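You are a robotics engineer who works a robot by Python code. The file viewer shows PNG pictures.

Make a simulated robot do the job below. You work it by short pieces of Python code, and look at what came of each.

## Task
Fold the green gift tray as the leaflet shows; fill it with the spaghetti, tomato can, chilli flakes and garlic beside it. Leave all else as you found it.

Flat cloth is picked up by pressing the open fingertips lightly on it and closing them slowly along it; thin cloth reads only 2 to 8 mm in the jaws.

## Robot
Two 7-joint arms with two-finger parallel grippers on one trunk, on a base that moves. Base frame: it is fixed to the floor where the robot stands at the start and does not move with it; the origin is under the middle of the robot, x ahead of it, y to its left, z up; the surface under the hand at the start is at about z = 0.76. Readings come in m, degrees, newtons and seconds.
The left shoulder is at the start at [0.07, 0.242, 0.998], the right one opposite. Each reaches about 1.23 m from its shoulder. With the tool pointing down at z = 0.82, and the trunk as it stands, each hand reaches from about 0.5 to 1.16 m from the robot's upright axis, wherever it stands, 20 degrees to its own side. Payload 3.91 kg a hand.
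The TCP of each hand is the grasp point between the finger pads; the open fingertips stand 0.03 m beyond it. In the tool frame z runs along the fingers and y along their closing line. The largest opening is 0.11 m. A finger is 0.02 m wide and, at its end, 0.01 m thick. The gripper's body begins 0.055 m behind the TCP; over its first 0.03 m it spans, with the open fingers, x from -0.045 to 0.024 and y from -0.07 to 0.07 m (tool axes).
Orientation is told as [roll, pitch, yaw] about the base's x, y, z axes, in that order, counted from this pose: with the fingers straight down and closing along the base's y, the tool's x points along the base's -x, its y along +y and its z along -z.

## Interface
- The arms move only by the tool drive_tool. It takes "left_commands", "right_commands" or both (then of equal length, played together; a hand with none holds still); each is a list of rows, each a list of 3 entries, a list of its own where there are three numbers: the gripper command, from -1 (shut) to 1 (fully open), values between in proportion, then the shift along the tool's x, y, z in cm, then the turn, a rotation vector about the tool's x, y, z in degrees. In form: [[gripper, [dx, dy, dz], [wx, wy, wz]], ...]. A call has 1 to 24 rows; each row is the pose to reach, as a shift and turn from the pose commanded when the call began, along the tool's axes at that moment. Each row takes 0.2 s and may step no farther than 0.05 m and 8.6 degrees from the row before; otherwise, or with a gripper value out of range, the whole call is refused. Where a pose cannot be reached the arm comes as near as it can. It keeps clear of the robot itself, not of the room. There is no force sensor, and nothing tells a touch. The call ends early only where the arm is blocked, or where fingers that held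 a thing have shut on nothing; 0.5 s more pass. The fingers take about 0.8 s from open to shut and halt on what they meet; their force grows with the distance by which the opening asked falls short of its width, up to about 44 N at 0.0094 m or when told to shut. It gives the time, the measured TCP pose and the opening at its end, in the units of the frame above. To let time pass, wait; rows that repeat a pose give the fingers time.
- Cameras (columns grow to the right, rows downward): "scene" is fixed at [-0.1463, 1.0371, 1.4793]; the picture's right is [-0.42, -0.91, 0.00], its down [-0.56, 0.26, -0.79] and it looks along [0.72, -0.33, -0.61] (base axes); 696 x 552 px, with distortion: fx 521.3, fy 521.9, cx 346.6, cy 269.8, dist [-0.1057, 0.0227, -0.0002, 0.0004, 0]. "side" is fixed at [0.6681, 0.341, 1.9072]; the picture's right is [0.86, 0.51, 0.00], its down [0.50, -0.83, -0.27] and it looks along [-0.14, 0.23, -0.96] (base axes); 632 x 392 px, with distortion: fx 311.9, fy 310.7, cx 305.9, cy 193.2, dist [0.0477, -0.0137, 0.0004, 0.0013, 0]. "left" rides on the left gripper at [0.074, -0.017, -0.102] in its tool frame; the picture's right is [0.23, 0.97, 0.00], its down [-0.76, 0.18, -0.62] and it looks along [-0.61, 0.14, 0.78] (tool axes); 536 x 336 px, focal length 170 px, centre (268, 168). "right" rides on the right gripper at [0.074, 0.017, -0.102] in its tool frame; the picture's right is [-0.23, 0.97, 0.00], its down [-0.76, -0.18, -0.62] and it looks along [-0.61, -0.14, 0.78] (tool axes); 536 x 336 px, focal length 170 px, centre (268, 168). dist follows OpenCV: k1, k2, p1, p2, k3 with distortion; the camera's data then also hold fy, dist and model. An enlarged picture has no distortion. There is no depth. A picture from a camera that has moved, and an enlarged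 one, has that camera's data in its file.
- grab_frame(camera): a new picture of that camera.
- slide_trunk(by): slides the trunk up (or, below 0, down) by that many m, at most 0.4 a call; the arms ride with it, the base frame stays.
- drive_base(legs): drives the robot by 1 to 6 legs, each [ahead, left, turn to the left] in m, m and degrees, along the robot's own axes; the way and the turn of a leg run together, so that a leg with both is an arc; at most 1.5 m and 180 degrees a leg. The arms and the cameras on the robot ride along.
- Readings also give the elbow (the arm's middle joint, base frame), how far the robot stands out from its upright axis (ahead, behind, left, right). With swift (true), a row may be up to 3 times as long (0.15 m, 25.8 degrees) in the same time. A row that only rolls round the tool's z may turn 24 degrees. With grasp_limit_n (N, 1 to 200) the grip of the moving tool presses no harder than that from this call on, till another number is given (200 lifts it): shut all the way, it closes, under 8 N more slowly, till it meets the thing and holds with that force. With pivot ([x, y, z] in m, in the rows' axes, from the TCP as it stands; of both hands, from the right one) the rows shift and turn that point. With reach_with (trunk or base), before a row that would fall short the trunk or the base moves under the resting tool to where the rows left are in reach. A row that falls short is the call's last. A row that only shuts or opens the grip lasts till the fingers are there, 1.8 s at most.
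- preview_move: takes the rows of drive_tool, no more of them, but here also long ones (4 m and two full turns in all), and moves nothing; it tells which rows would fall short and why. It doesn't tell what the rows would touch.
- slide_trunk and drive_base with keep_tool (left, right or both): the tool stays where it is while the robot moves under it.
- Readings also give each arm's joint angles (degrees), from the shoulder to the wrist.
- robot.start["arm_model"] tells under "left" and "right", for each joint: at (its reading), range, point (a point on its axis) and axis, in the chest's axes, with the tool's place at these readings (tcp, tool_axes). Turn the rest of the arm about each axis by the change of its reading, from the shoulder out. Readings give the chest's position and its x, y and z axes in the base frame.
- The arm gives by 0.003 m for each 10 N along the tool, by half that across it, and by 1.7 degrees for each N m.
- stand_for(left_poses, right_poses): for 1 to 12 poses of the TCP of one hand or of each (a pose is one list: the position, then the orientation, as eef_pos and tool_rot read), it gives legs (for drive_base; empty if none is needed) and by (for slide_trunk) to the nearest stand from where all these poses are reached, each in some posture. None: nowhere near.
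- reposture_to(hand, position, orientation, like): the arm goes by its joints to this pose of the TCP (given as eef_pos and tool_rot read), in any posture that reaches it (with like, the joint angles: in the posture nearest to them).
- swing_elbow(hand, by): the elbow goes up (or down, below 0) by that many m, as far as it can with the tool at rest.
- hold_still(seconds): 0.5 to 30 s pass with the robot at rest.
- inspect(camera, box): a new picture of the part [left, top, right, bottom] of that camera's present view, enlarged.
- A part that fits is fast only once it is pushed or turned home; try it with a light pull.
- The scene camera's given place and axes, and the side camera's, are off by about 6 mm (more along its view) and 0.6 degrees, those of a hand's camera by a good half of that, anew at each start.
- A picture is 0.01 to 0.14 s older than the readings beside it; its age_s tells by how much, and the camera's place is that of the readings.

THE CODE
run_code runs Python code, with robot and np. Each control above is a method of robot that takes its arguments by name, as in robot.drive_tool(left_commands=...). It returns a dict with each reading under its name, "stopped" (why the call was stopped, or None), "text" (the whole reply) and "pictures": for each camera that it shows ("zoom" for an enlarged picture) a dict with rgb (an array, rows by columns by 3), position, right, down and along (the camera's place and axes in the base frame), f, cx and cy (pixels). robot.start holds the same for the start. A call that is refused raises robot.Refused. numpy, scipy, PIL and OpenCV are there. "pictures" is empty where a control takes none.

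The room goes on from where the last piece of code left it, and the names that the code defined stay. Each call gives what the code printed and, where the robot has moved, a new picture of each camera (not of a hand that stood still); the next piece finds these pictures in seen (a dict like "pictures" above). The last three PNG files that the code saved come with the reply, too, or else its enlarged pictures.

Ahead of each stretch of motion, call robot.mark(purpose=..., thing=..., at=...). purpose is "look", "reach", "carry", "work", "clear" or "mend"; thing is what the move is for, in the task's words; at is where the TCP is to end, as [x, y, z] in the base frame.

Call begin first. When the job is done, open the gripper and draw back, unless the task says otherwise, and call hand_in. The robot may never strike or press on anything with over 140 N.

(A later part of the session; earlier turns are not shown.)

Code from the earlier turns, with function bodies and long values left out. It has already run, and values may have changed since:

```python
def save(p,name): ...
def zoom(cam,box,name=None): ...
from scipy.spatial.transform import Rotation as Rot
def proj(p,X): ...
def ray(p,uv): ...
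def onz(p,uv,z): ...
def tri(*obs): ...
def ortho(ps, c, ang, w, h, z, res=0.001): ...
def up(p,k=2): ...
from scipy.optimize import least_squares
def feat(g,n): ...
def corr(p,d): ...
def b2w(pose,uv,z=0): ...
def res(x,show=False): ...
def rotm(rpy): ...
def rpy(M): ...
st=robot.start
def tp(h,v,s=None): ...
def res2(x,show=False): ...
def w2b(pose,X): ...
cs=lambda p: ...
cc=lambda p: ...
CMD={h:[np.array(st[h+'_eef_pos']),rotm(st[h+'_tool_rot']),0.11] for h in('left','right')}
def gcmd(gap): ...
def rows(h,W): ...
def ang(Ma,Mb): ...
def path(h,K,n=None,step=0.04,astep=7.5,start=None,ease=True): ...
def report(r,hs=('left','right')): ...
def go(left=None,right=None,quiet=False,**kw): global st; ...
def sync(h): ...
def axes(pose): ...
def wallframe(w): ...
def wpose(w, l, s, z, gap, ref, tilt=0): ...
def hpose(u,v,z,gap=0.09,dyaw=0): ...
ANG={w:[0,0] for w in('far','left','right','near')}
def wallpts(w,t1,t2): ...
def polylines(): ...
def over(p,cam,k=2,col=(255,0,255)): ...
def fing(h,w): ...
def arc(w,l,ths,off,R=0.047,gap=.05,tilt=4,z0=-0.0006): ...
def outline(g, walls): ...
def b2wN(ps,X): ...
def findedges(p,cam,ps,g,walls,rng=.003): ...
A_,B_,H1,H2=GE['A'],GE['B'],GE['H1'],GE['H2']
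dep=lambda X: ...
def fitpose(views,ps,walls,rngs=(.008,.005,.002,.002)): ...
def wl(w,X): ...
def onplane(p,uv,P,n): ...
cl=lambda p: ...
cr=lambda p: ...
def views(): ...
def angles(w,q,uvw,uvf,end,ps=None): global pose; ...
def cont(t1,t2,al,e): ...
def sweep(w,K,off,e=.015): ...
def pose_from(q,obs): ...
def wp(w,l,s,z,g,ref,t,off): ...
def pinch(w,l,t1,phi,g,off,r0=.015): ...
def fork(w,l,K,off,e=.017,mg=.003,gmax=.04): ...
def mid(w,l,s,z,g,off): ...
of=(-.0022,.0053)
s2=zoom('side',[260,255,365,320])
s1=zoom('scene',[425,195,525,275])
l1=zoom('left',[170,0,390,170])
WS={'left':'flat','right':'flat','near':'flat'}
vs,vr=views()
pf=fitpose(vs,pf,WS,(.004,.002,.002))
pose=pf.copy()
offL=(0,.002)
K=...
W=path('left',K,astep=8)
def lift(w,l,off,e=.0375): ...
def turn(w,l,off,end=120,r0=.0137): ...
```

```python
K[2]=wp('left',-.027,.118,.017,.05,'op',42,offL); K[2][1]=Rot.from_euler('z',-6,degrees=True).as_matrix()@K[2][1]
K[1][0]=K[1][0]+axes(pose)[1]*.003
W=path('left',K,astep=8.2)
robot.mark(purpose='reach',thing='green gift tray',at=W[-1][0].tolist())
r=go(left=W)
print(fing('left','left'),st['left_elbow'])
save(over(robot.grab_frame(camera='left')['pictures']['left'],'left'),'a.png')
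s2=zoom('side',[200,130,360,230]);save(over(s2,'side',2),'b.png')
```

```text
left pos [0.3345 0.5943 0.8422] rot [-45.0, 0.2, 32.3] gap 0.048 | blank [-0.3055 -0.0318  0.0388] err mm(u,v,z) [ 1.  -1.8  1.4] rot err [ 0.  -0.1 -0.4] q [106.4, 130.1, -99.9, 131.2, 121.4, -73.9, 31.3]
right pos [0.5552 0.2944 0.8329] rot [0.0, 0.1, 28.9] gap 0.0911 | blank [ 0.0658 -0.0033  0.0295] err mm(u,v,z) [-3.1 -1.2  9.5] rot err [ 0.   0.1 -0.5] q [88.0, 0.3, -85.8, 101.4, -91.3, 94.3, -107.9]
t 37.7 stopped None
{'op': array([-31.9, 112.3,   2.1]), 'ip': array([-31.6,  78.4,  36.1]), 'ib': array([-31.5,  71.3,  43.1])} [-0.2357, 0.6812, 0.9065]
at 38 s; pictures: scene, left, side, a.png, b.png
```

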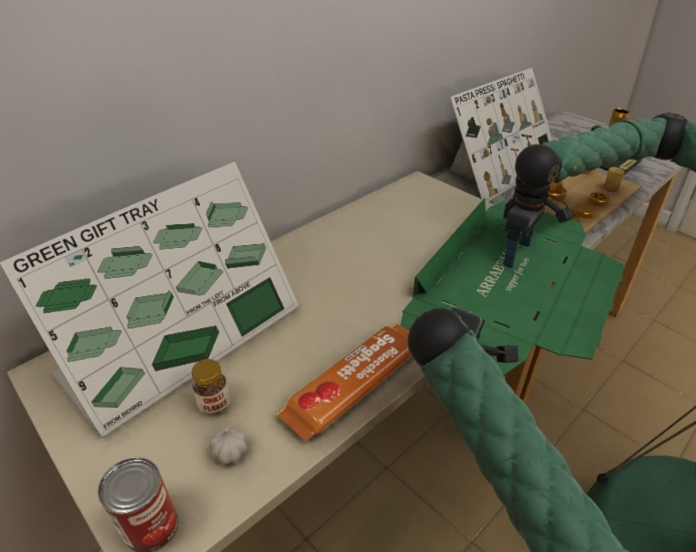

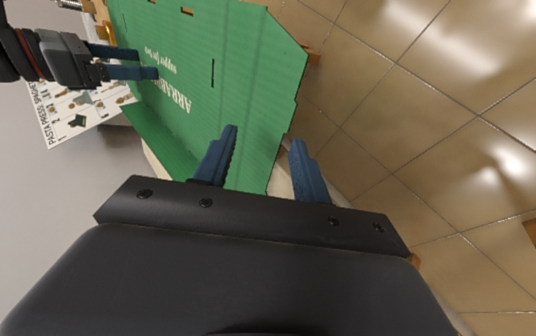

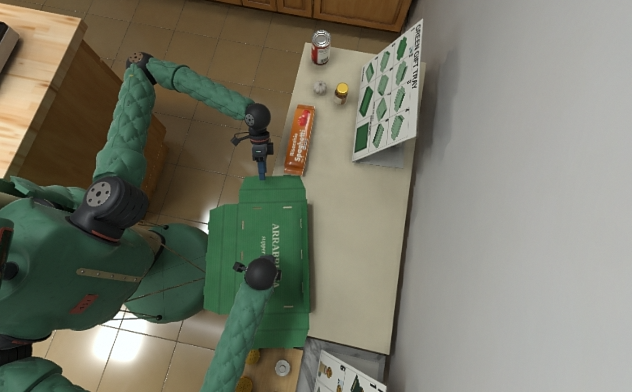

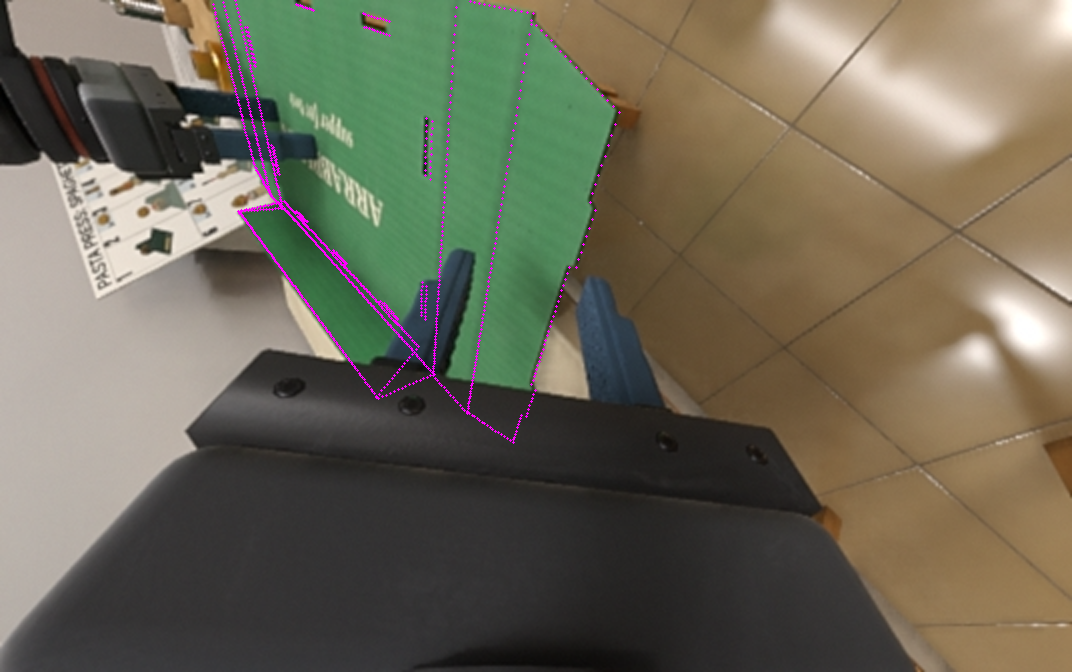

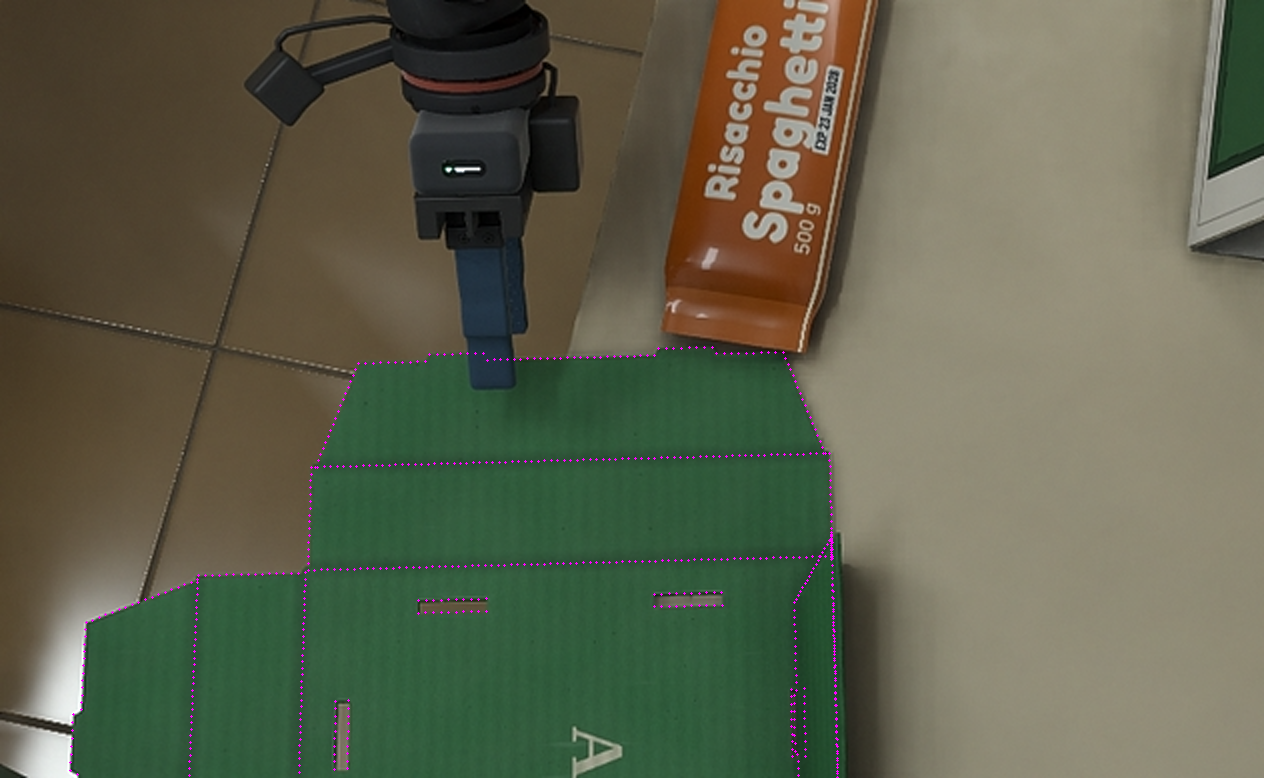

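```python
U,V=axes(pose); p0,M0,g0=CMD['right']
WR=[[p0+U*.008*f,M0,g0] for f in(.25,.7,1,1)]
pose[:2]+=U[:2]*.007; offL=(-.0012,.0015); LL=-.0265
Lf=lift('left',LL,offL)
W=[wp('left',-.028,.113,-.003,.05,'op',45,offL),wp('left',LL,.099,-.014,.05,'op',45,offL),wp('left',LL,.085,-.024,.05,'op',45,offL),Lf[0]]
robot.mark(purpose='reach',thing='green gift tray',at=W[-1][0].tolist())
r=go(left=W,right=WR)
vs,vr=views(); pf=fitpose(vs,pose,WS,(.005,.002,.002)); print(w2b(pose,b2w(pf,(-.19,-.03)))*1000)
vl=[('left',zoom('left',b)) for b in([100,0,340,150],)]
pl=fitpose(vl,pf,WS,(.003,.002,.002)); print(w2b(pose,b2w(pl,(-.19,-.03)))*1000)
pose=pf.copy(); print(fing('left','left'))
save(over(vl[0][1],'left'),'a.png')
s2=zoom('side',[200,130,360,230]);save(over(s2,'side',1),'b.png')
```

```text
left pos [0.3573 0.5613 0.8101] rot [-45.0, 0.1, 32.3] gap 0.048 | blank [-0.2724 -0.0299  0.0067] err mm(u,v,z) [-1.7 -3.4  0.8] rot err [ 0.  -0.2 -0.3] q [106.1, 127.3, -105.0, 133.5, 117.5, -67.5, 33.4]
right pos [0.5601 0.2859 0.833 ] rot [0.0, -0.2, 28.5] gap 0.0904 | blank [ 0.0686 -0.0037  0.0296] err mm(u,v,z) [-1.2 -1.5  9.6] rot err [-0.  -0.2 -0.1] q [88.1, 1.0, -85.7, 101.7, -91.4, 94.2, -107.9]
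t 39.0 stopped None
fit [ 0.5264  0.3498 31.7643  0.8034] 185 0.1105486191155712
[-193.5634  -27.7324    0.    ]
fit [ 0.5263  0.3488 31.8363  0.8034] 36 0.11864587830738739
[-192.7374  -28.5965    0.    ]
{'op': array([-32.5,  75.7, -30. ]), 'ip': array([-32.1,  41.7,   4. ]), 'ib': array([-32. ,  34.6,  11. ])}
at 39 s; pictures: scene, right, left, side, a.png, b.png
```

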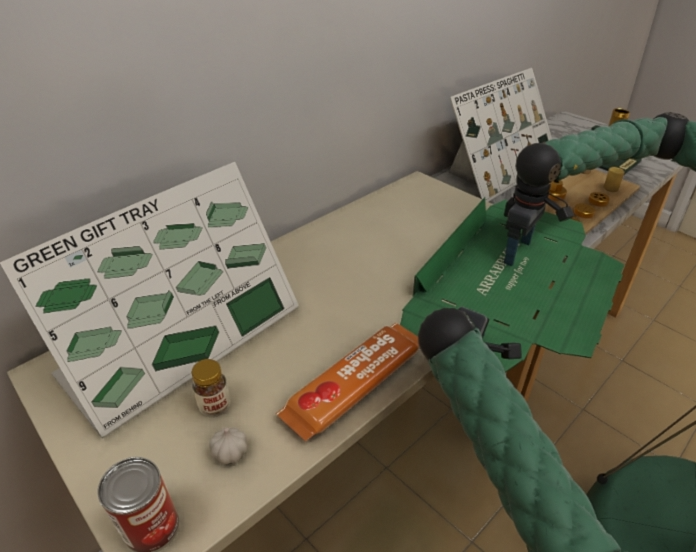

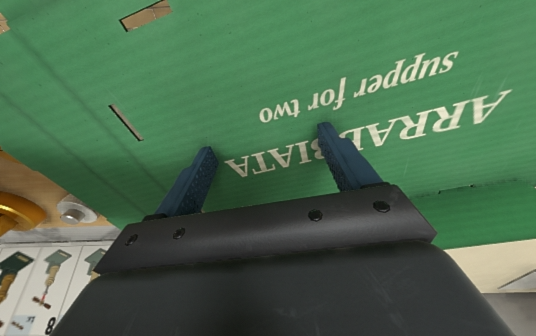

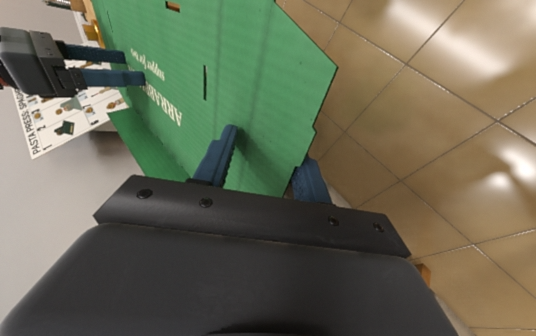

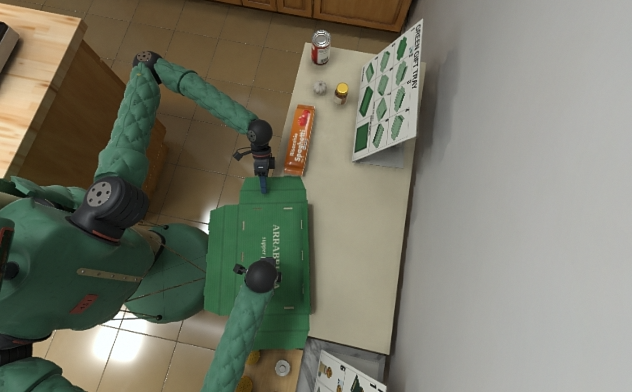

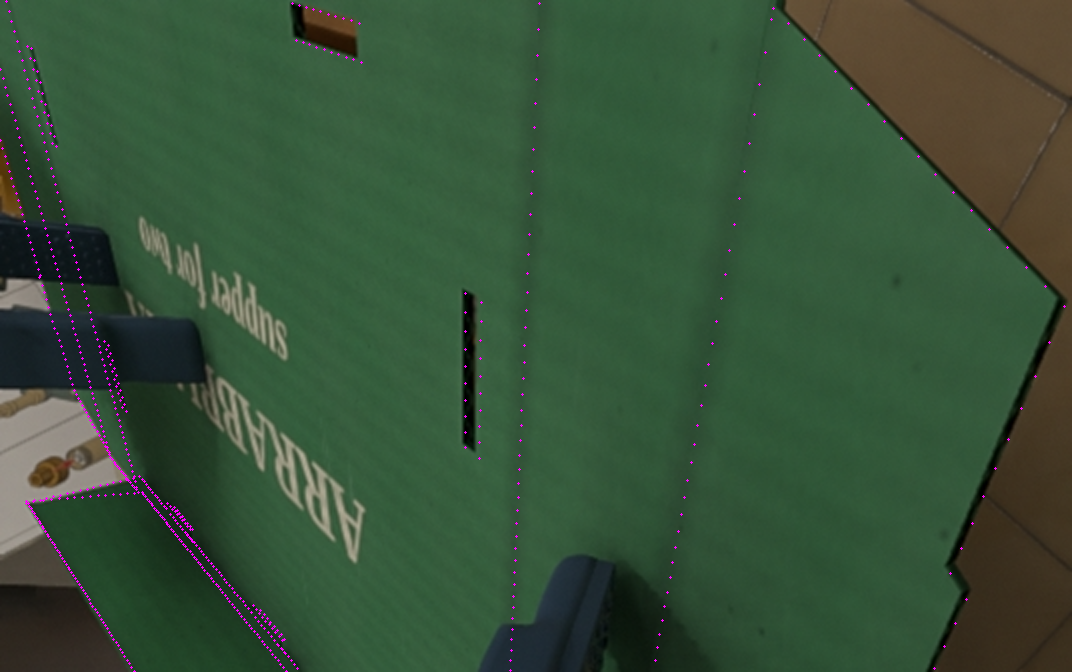

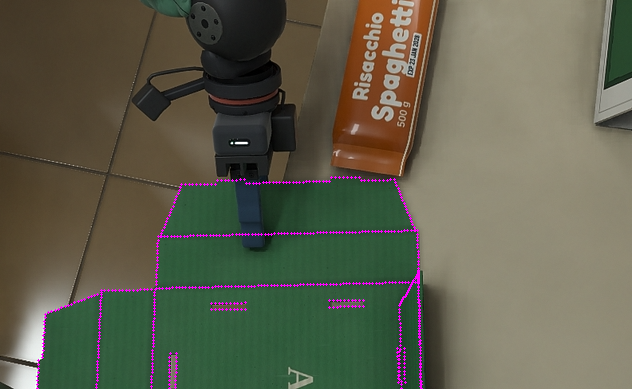

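```python
pose=(pf+pl)/2; offL=(.0003,.001)
W=lift('left',LL,offL)[1:]; W.append(W[-1])
robot.mark(purpose='work',thing='green gift tray',at=W[-1][0].tolist())
r=go(left=W)
print(fing('left','left'),st['left_elbow'])
ANG['left']=[33,12]
l1=zoom('left',[100,0,340,170]);save(over(l1,'left'),'a.png')
s2=zoom('side',[200,130,360,230]);save(over(s2,'side',2),'b.png')
print(robot.preview_move(left_commands=rows('left',turn('left',LL,offL)))['text'])
```

```text
left pos [0.364  0.5567 0.8576] rot [-45.1, 0.0, 31.8] gap 0.002 | blank [-0.2618 -0.0287  0.0542] err mm(u,v,z) [-0.1 -2.2 -1.6] rot err [0.1 0.  0. ] q [106.4, 125.9, -99.2, 134.0, 120.7, -70.4, 37.0]
right pos [0.5617 0.2859 0.8332] rot [0.1, -0.1, 28.3] gap 0.0905 | blank [ 0.0725 -0.0034  0.0298] err mm(u,v,z) [-0.4 -0.2  9.8] rot err [-0.1 -0.1  0.1] q [88.1, 1.1, -85.7, 101.8, -91.4, 94.2, -107.9]
t 40.5 stopped None
{'op': array([-28.7,  52.3,  33.8]), 'ip': array([-28.7,  50.9,  35.2]), 'ib': array([-28.7,  43.9,  42.3])} [-0.2038, 0.7036, 0.9171]
every row is in reach
at 41 s; pictures: scene, left, side, a.png, b.png
```

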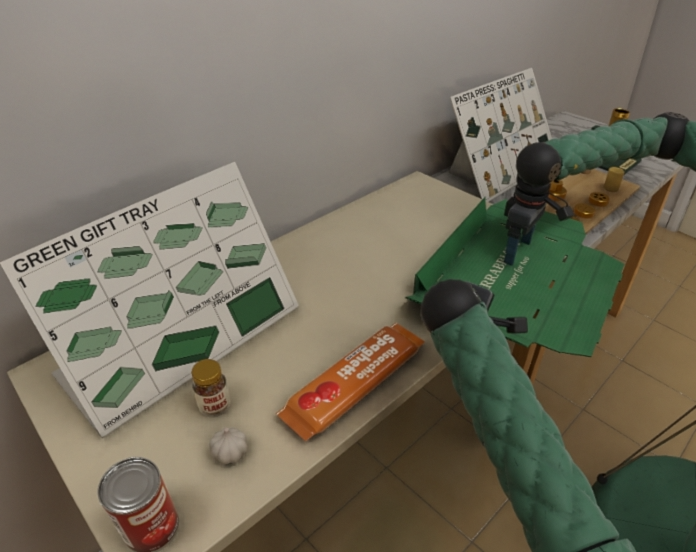

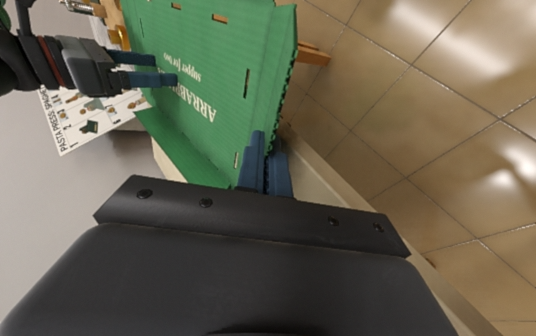

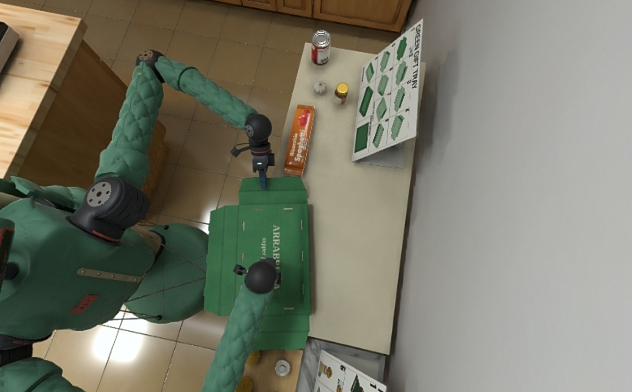

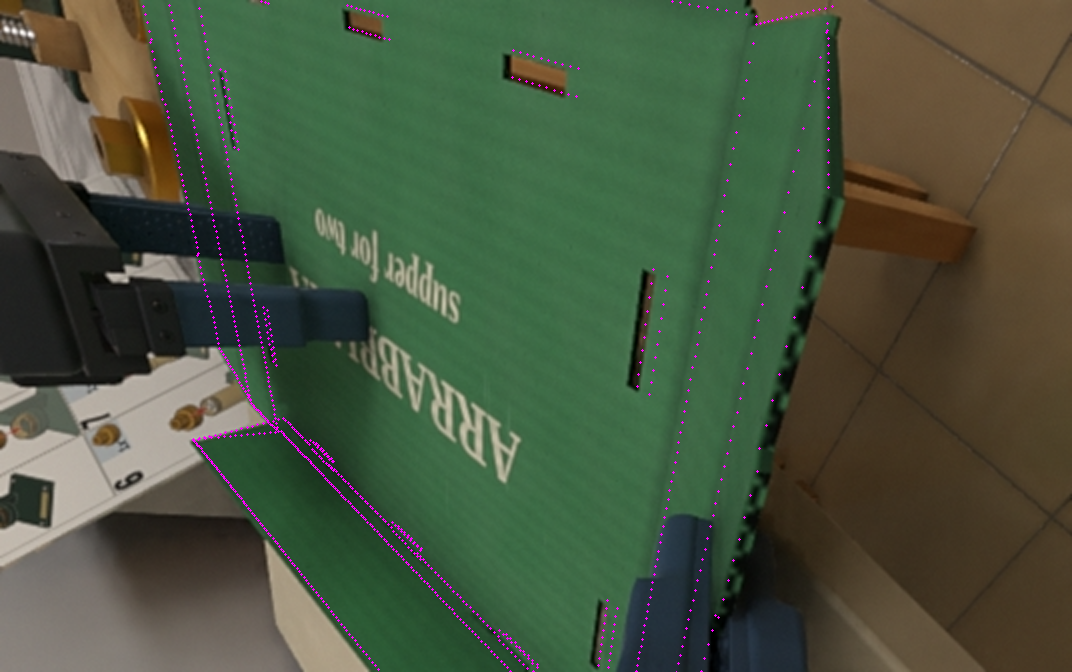

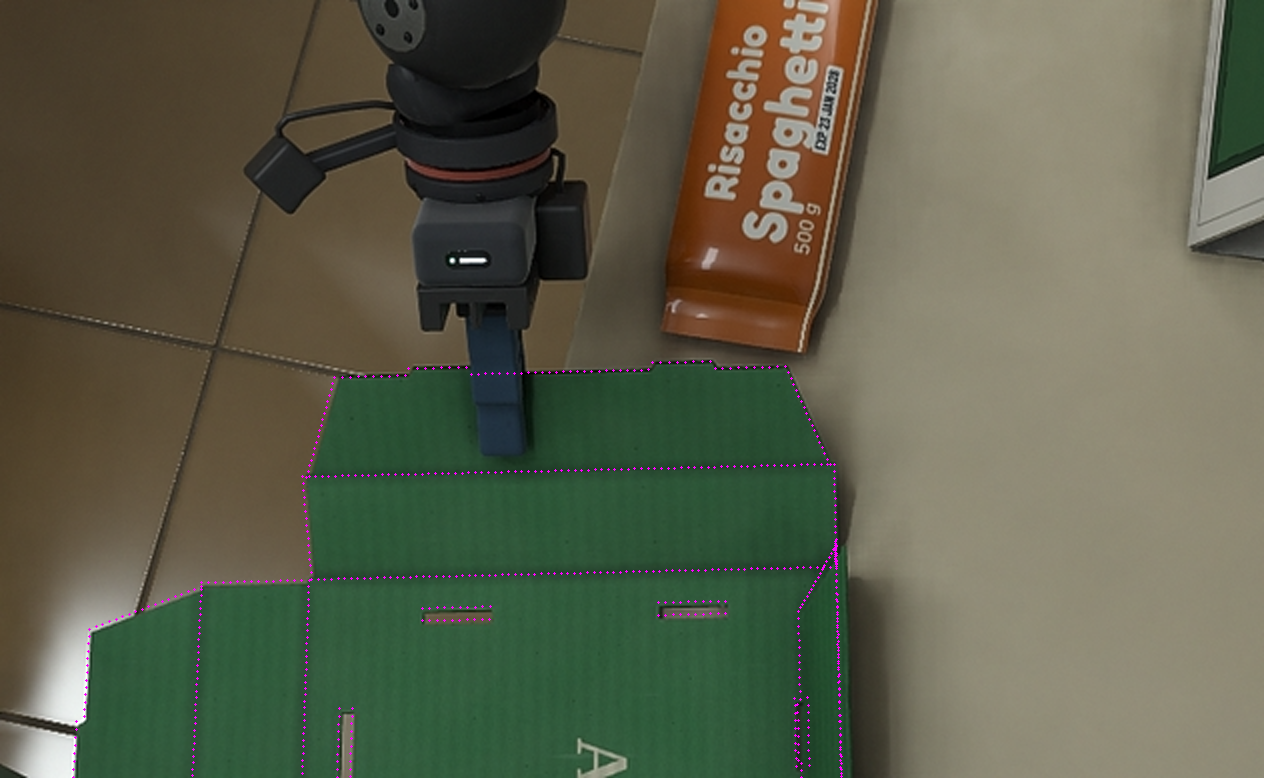

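```python
def cmdtip(h,w):
    c,O,L,_=wallframe(w); X=CMD[h][0]+CMD[h][1][:,2]*.03-c; return np.array([X@L,X@O,X[2]])
def turn2(h,w,offE,end=120,t1e=28):
    f=fing(h,w); m=(f['op']+f['ip'])[1:]/2000; ct=cmdtip(h,w); o0=m-ct[1:]
    t1,r0=least_squares(lambda x:H1*np.array([np.cos(np.radians(x[0])),np.sin(np.radians(x[0]))])+x[1]*.7071-m,[33,.013],x_scale=[1,.001],gtol=1e-14).x
    print('t1,r0',t1,r0,'off',o0)
    n=int(np.ceil((end-45-8)/8.3)); ps_=np.r_[np.linspace(49,end-4,n+1),end]
    return [pinch(w,ct[0],np.interp(p,[45,end],[t1,t1e]),p,0,o0+(np.array(offE)-o0)*min(1,(p-45)/30),r0) for p in ps_]
def hop(w,l0,l1,off):
    return [pinch(w,l0,28,116,.014,off,.013),pinch(w,l0,27,109,.026,off,.013),pinch(w,l0,26,101,.036,off,.02),pinch(w,l0,24,93,.04,off,.035),
            wp(w,.7*l0+.3*l1,.06,.068,.04,'mid',4,off),wp(w,.3*l0+.7*l1,.062,.068,.04,'ib',10,off),wp(w,l1,.082,.06,.04,'ib',14,off)]
WS={'left':'slots','right':'flat','near':'flat'}
vs,vr=views(); pf=fitpose(vs,pose,WS,(.004,.002,.002)); pose=pf.copy()
W=turn2('left','left',(.0005,.002))+hop('left',LL,-.005,(0,.001))
print(len(W),robot.preview_move(left_commands=rows('left',W))['text'])
robot.mark(purpose='work',thing='green gift tray',at=W[-1][0].tolist())
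r=go(left=W)
print(fing('left','left'),st['left_elbow'])
ANG['left']=[10,44]
l1=zoom('left',[100,0,340,170]);save(over(l1,'left'),'a.png')
s1=zoom('scene',[360,230,540,380]);save(over(s1,'scene',2),'b.png')
```

```text
fit [ 0.5278  0.3482 31.7182  0.8034] 147 0.12077794937040161
t1,r0 29.759719224161636 0.013479929279390063 off [-0.     -0.0016]
18 every row is in reach
left pos [0.3615 0.6052 0.884 ] rot [-14.1, 0.1, 31.7] gap 0.0399 | blank [-0.306  -0.0063  0.0806] err mm(u,v,z) [ 1.3 -1.3  1.2] rot err [ 0.1  0.1 -0. ] q [44.5, 129.1, -56.4, 133.5, 119.1, -59.6, 35.9]
right pos [0.5613 0.2858 0.8329] rot [0.0, -0.2, 28.2] gap 0.0907 | blank [ 0.0708 -0.0043  0.0295] err mm(u,v,z) [-0.5 -0.6  9.5] rot err [ 0.  -0.2  0.2] q [87.9, 1.0, -85.5, 101.8, -91.6, 94.5, -107.7]
t 47.2 stopped None
{'op': array([ -6.4, 129.1,  48.1]), 'ip': array([-6.4, 90.4, 57.9]), 'ib': array([-6.4, 80.7, 60.3])} [-0.136, 0.6812, 1.2435]
at 47 s; pictures: scene, left, side, a.png, b.png
```

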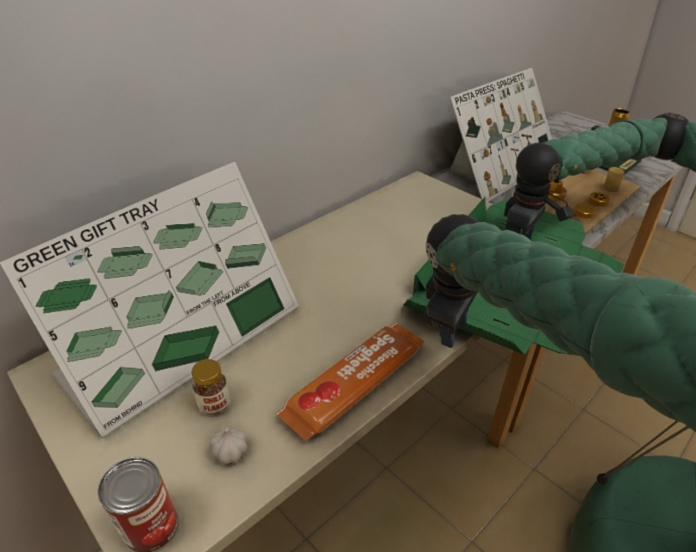

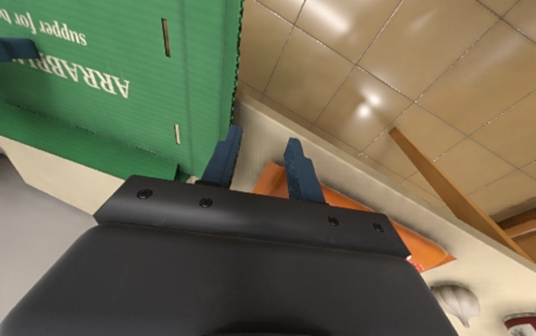

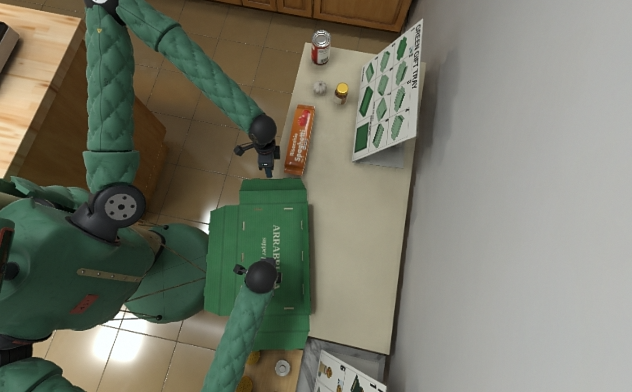

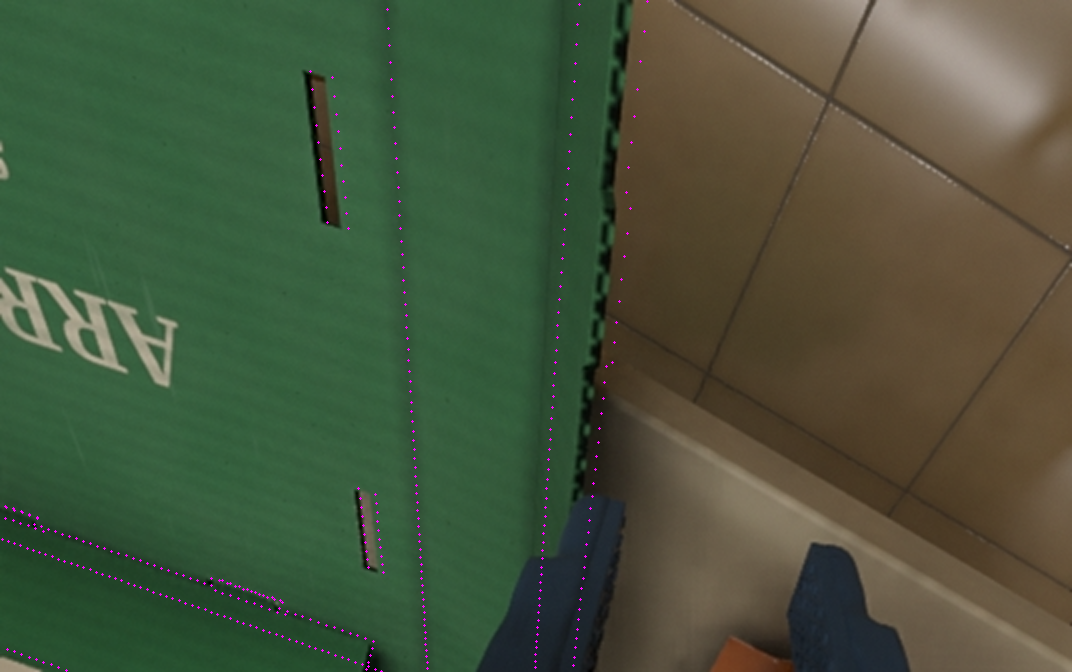

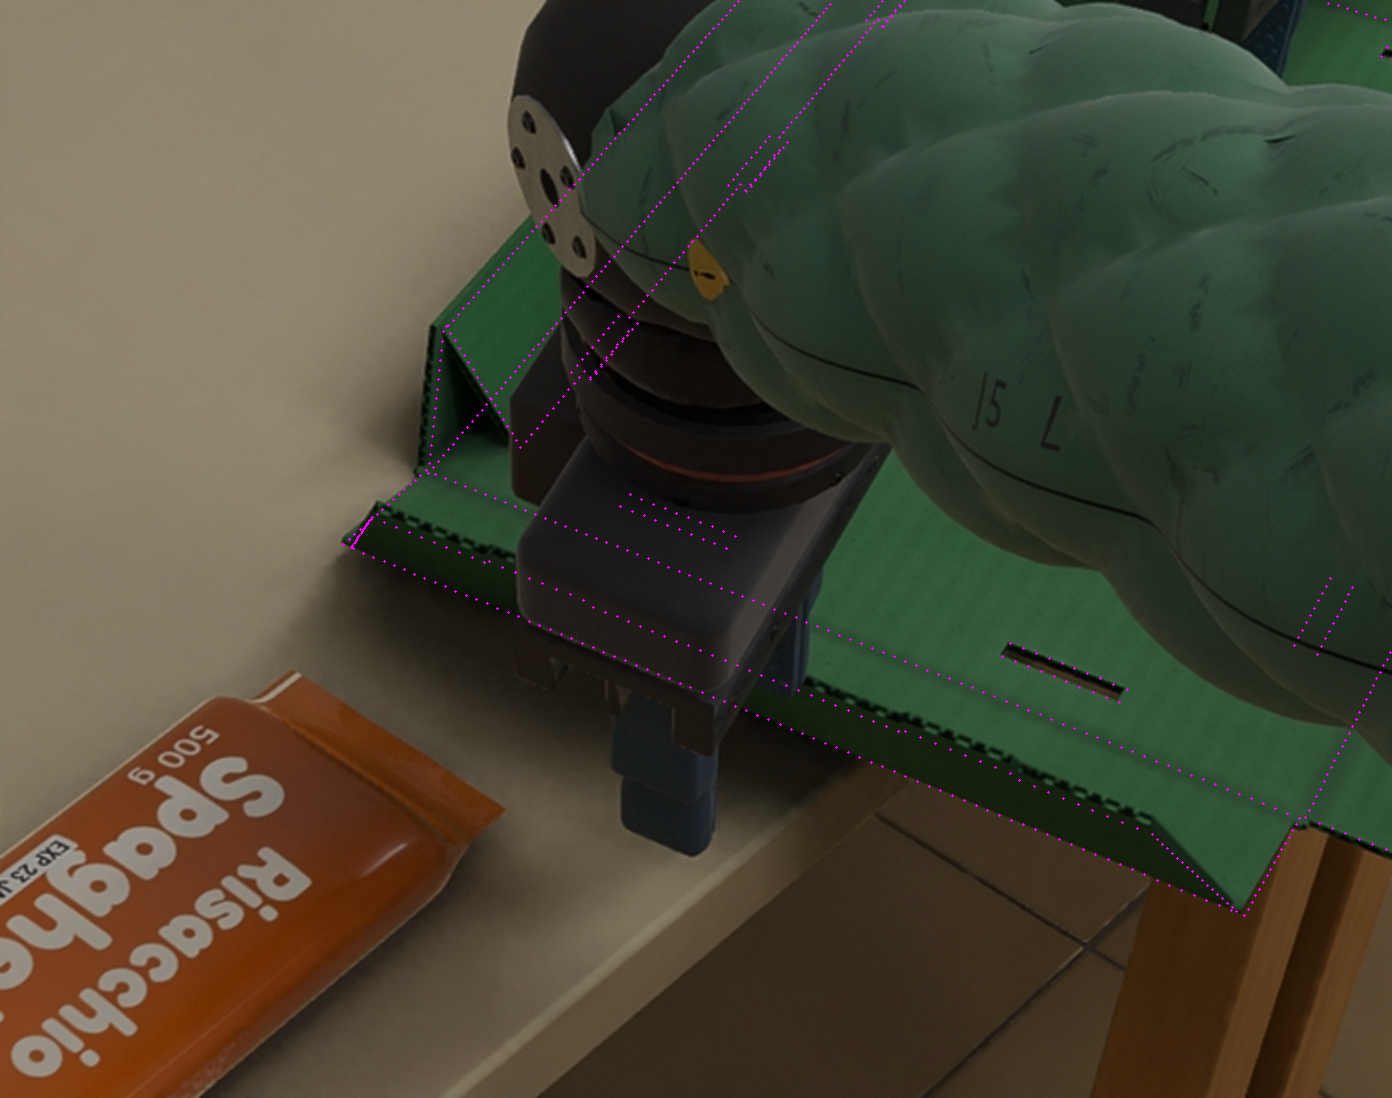

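```python
vs,vr=views(); pf=fitpose(vs,pf,WS,(.004,.002,.002)); pl=fitpose([('left',l1)],pf,{'left':'slots'},(.003,.002,.002))
print(w2b(pf,b2w(pl,(-.189,0)))*1000); print(angles('left',cc(s1),(620,455),(576,410),-1,pf))
pose=pf.copy(); pose[:2]+=.6*(b2w(pl,(-.189,0))-b2w(pf,(-.189,0)))[:2]
def rollover(w,l,off,rest=(11,46)):
    s,z=cont(*rest,14,.017)
    W=[wp(w,l,s+.008,z+.012,.04,'ib',14,off),wp(w,l,s+.002,z,.04,'ib',14,off)]
    KF=[(17,55,14),(24,65,14),(31,75,15),(37,85,17),(43,96,19),(49,106,20),(57,113,20),(66,117,18),(75,121,14),(79,130,9),(80,140,4),(79,148,0)]
    for k in KF: W+=fork(w,l,[k],(off[0],off[1]+np.interp(k[0]+k[1],[100,200],[0,.002])))
    return W
offL=(-.001,.0015)
W=rollover('left',-.003,offL); g=W[-1][2]; print(g)
W+=[mid('left',-.003,s,z,g,(-.001,.004)) for s,z in[(.0006,.027),(0,.022),(-.0003,.0195)]]
print(len(W),robot.preview_move(left_commands=rows('left',W))['text'])
robot.mark(purpose='work',thing='green gift tray',at=W[-1][0].tolist())
r=go(left=W)
print(fing('left','left'),st['left_elbow'])
ANG['left']=[79,160]
l1=zoom('left',[170,0,390,170]);save(over(l1,'left'),'a.png')
s1=zoom('scene',[380,230,540,360]);save(s1,'b.png')
r1=zoom('right',[400,60,536,220]);save(r1,'c.png')
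```

```text
fit [ 0.5277  0.3488 31.6681  0.8034] 148 0.10946350623467384
fit [ 0.529   0.3472 31.7075  0.8034] 32 0.10881184886671258
[-187.0085    0.0698    0.    ]
(array([13.3, 43.4]), array([ 0.5,  0.2, -0.1, -0.1]))
0.022617777637012986
17 every row is in reach
left pos [0.4246 0.5074 0.8512] rot [0.0, 0.2, 31.9] gap 0.0239 | blank [-0.1903 -0.0046  0.0478] err mm(u,v,z) [-0.7 -1.6  3.8] rot err [ 0.   0.2 -0.2] q [25.0, 115.0, -31.8, 138.7, 101.8, -70.3, 66.4]
right pos [0.5614 0.2856 0.8329] rot [0.0, -0.2, 28.2] gap 0.0907 | blank [ 0.0703 -0.0046  0.0295] err mm(u,v,z) [-0.3 -0.6  9.5] rot err [ 0.  -0.2  0.2] q [88.0, 1.0, -85.5, 101.8, -91.6, 94.5, -107.7]
t 51.3 stopped None
{'op': array([-4.7, 13.3, 19.3]), 'ip': array([ -4.6, -10.6,  19.3]), 'ib': array([ -4.6, -20.6,  19.3])} [0.0094, 0.7406, 1.2094]
at 51 s; pictures: scene, left, side, a.png, b.png, c.png
```

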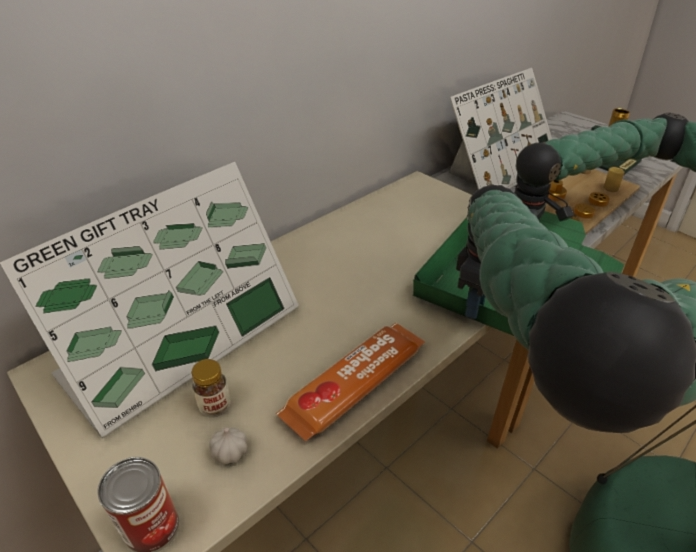

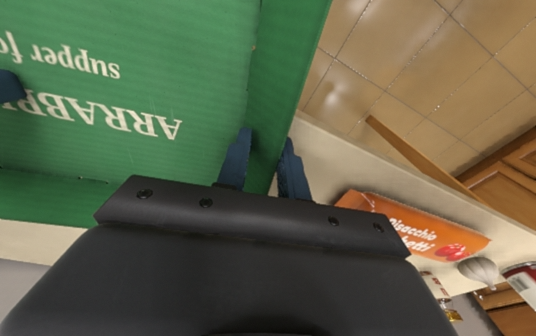

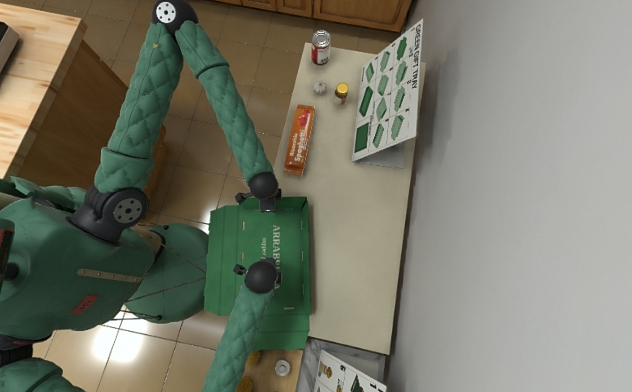

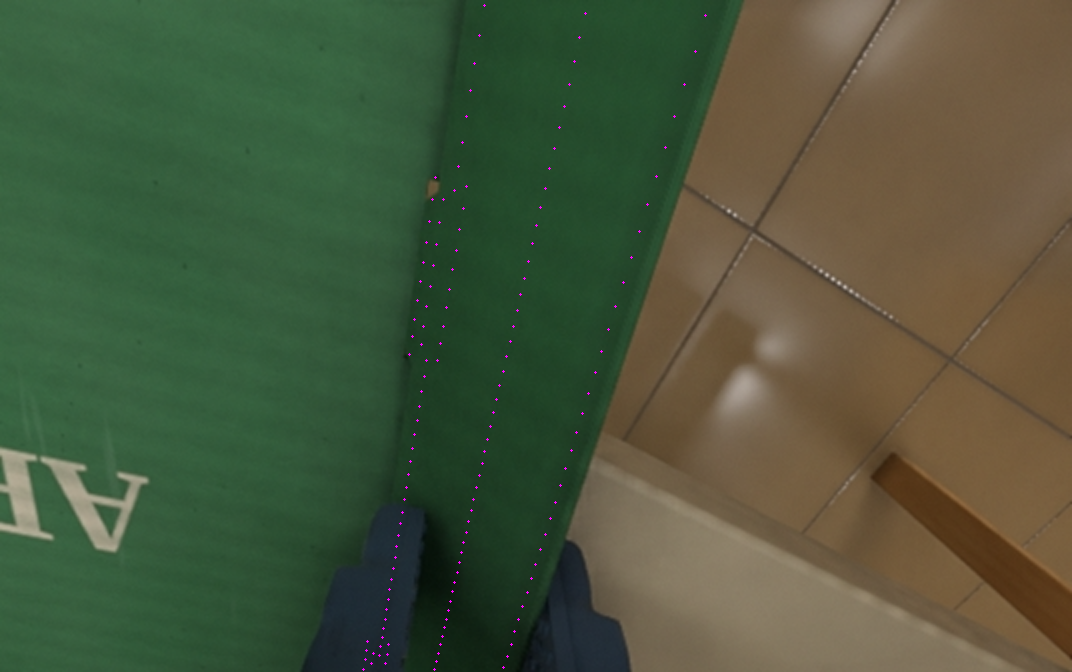

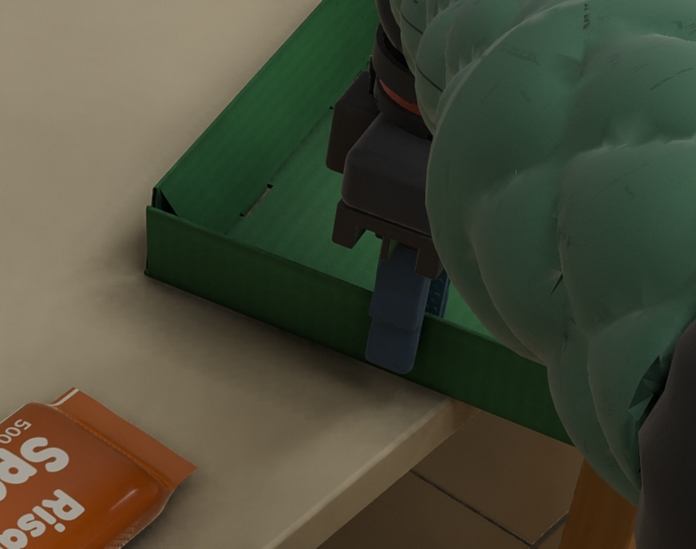

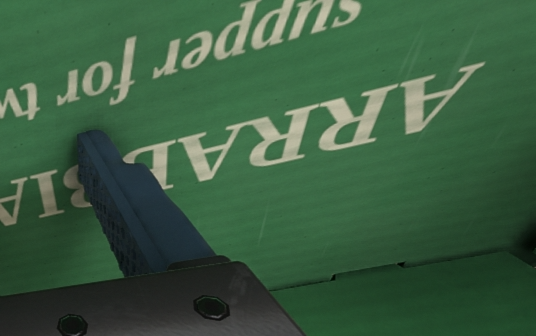

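```python
def rel(h,w,K):
    ct=cmdtip(h,w); return [mid(w,ct[0],ct[1]+ds,ct[2]+dz,g,(0,0)) for ds,dz,g in K]
W=rel('left','left',[(-.0003,-.0018,.018),(-.002,-.002,.018),(-.0045,-.002,.0125),(-.007,-.002,.0125),(-.009,-.002,.0125)])
r=go(left=W)
print(fing('left','left'))
ANG['left']=[90,159.3]
l1=zoom('left',[170,0,390,170]);save(over(l1,'left'),'a.png')
s1=zoom('scene',[380,230,540,360]);save(s1,'b.png')
```

```text
left pos [0.4282 0.5009 0.8501] rot [0.0, -0.3, 31.8] gap 0.0145 | blank [-0.1829 -0.0049  0.0467] err mm(u,v,z) [-2.2 -1.9  4.7] rot err [-0.  -0.3 -0.1] q [24.0, 113.9, -30.3, 139.0, 100.8, -70.9, 68.2]
right pos [0.5617 0.2856 0.832 ] rot [0.0, -0.2, 28.2] gap 0.0907 | blank [ 0.0704 -0.0043  0.0286] err mm(u,v,z) [-0.1 -0.3  8.6] rot err [ 0.  -0.2  0.2] q [87.9, 1.1, -85.5, 101.8, -91.6, 94.5, -107.8]
t 52.7 stopped None
{'op': array([-4.8,  1.2, 18.2]), 'ip': array([ -4.8, -13.3,  18.2]), 'ib': array([ -4.7, -23.3,  18.2])}
at 53 s; pictures: scene, left, side, a.png, b.png
```

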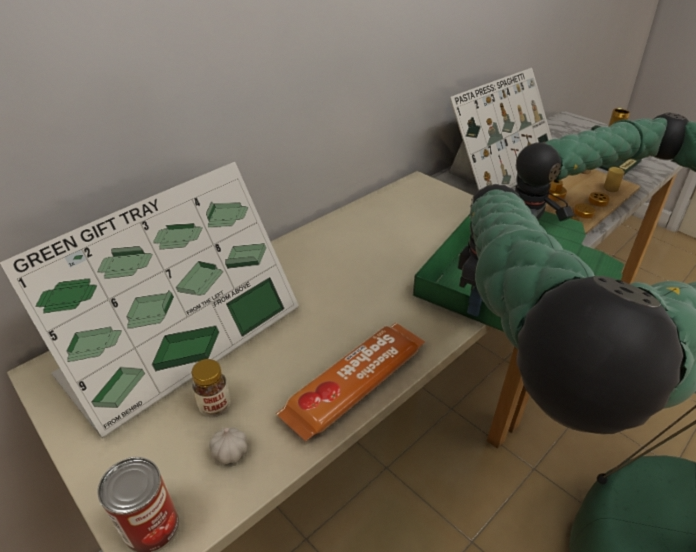

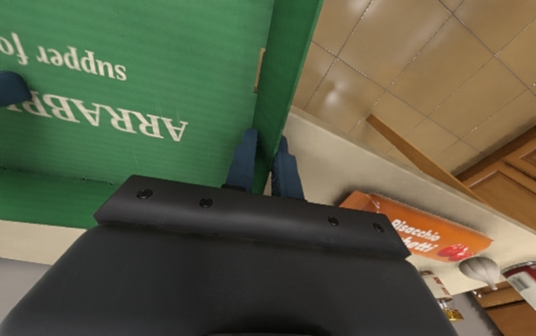

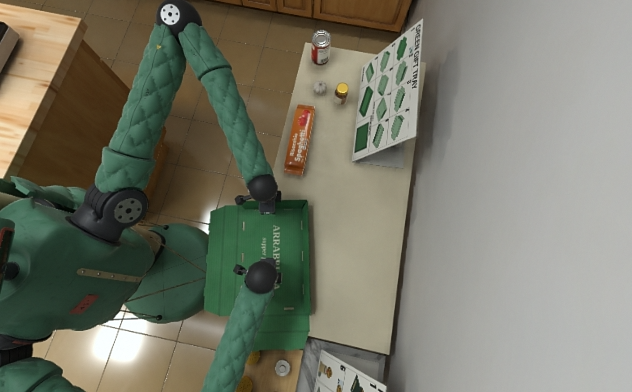

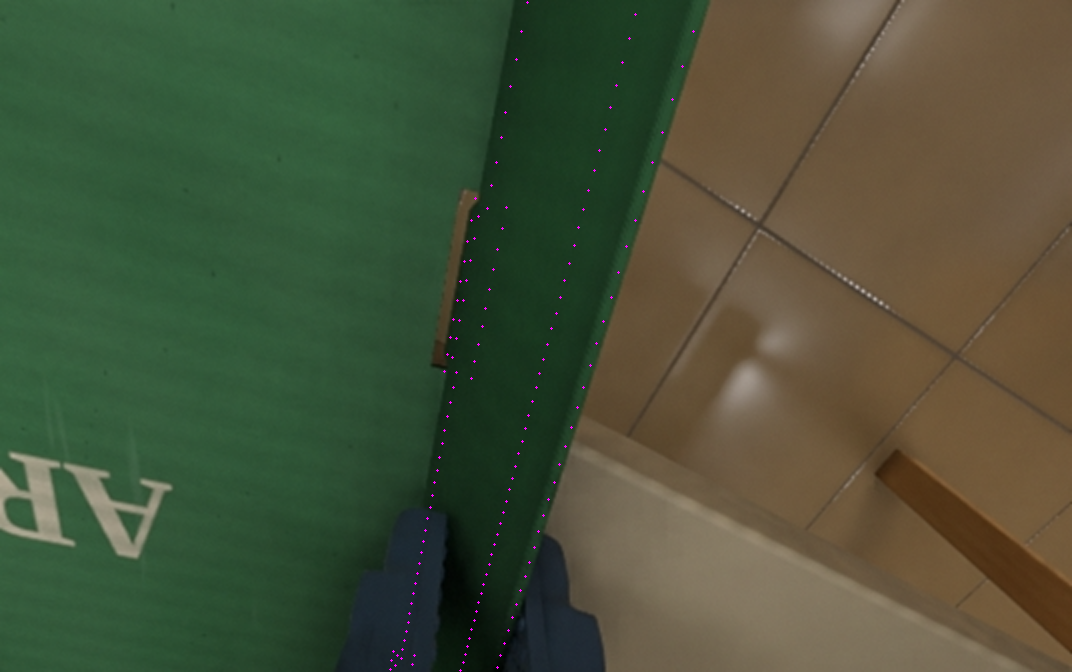

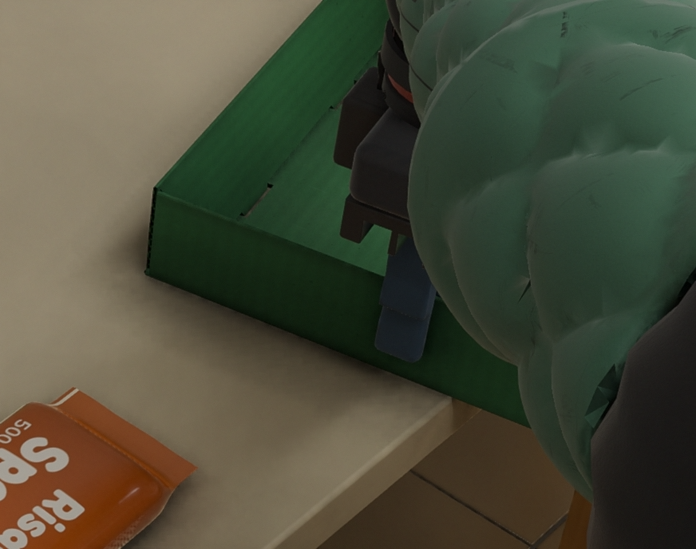

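```python
W=rel('left','left',[(-.001,0,.021),(-.0035,0,.021),(-.004,.001,.028),(-.001,.003,.034)])
robot.mark(purpose='clear',thing='green gift tray',at=W[-1][0].tolist())
r=go(left=W)
print(fing('left','left'))
l1=zoom('left',[170,0,390,170]);save(l1,'a.png')
s1=zoom('scene',[510,150,626,242]);save(s1,'b.png')
s2=zoom('side',[215,322,328,392]);save(up(s2),'c.png')
```

```text
left pos [0.4293 0.4986 0.8498] rot [-0.1, 0.2, 31.6] gap 0.0343 | blank [-0.1803 -0.0052  0.0464] err mm(u,v,z) [-0.7 -2.2  1.4] rot err [0.1 0.2 0.1] q [23.9, 113.6, -30.0, 138.9, 101.3, -71.2, 67.9]
right pos [0.5619 0.2853 0.832 ] rot [0.0, -0.2, 28.2] gap 0.0907 | blank [ 0.0708 -0.0043  0.0286] err mm(u,v,z) [ 0.2 -0.3  8.6] rot err [ 0.  -0.2  0.2] q [88.0, 1.0, -85.5, 101.9, -91.6, 94.5, -107.6]
t 53.8 stopped None
{'op': array([-5.3,  8.5, 17.9]), 'ip': array([ -5.3, -25.8,  17.9]), 'ib': array([ -5.3, -35.8,  17.9])}
at 54 s; pictures: scene, left, side, a.png, b.png, c.png
```

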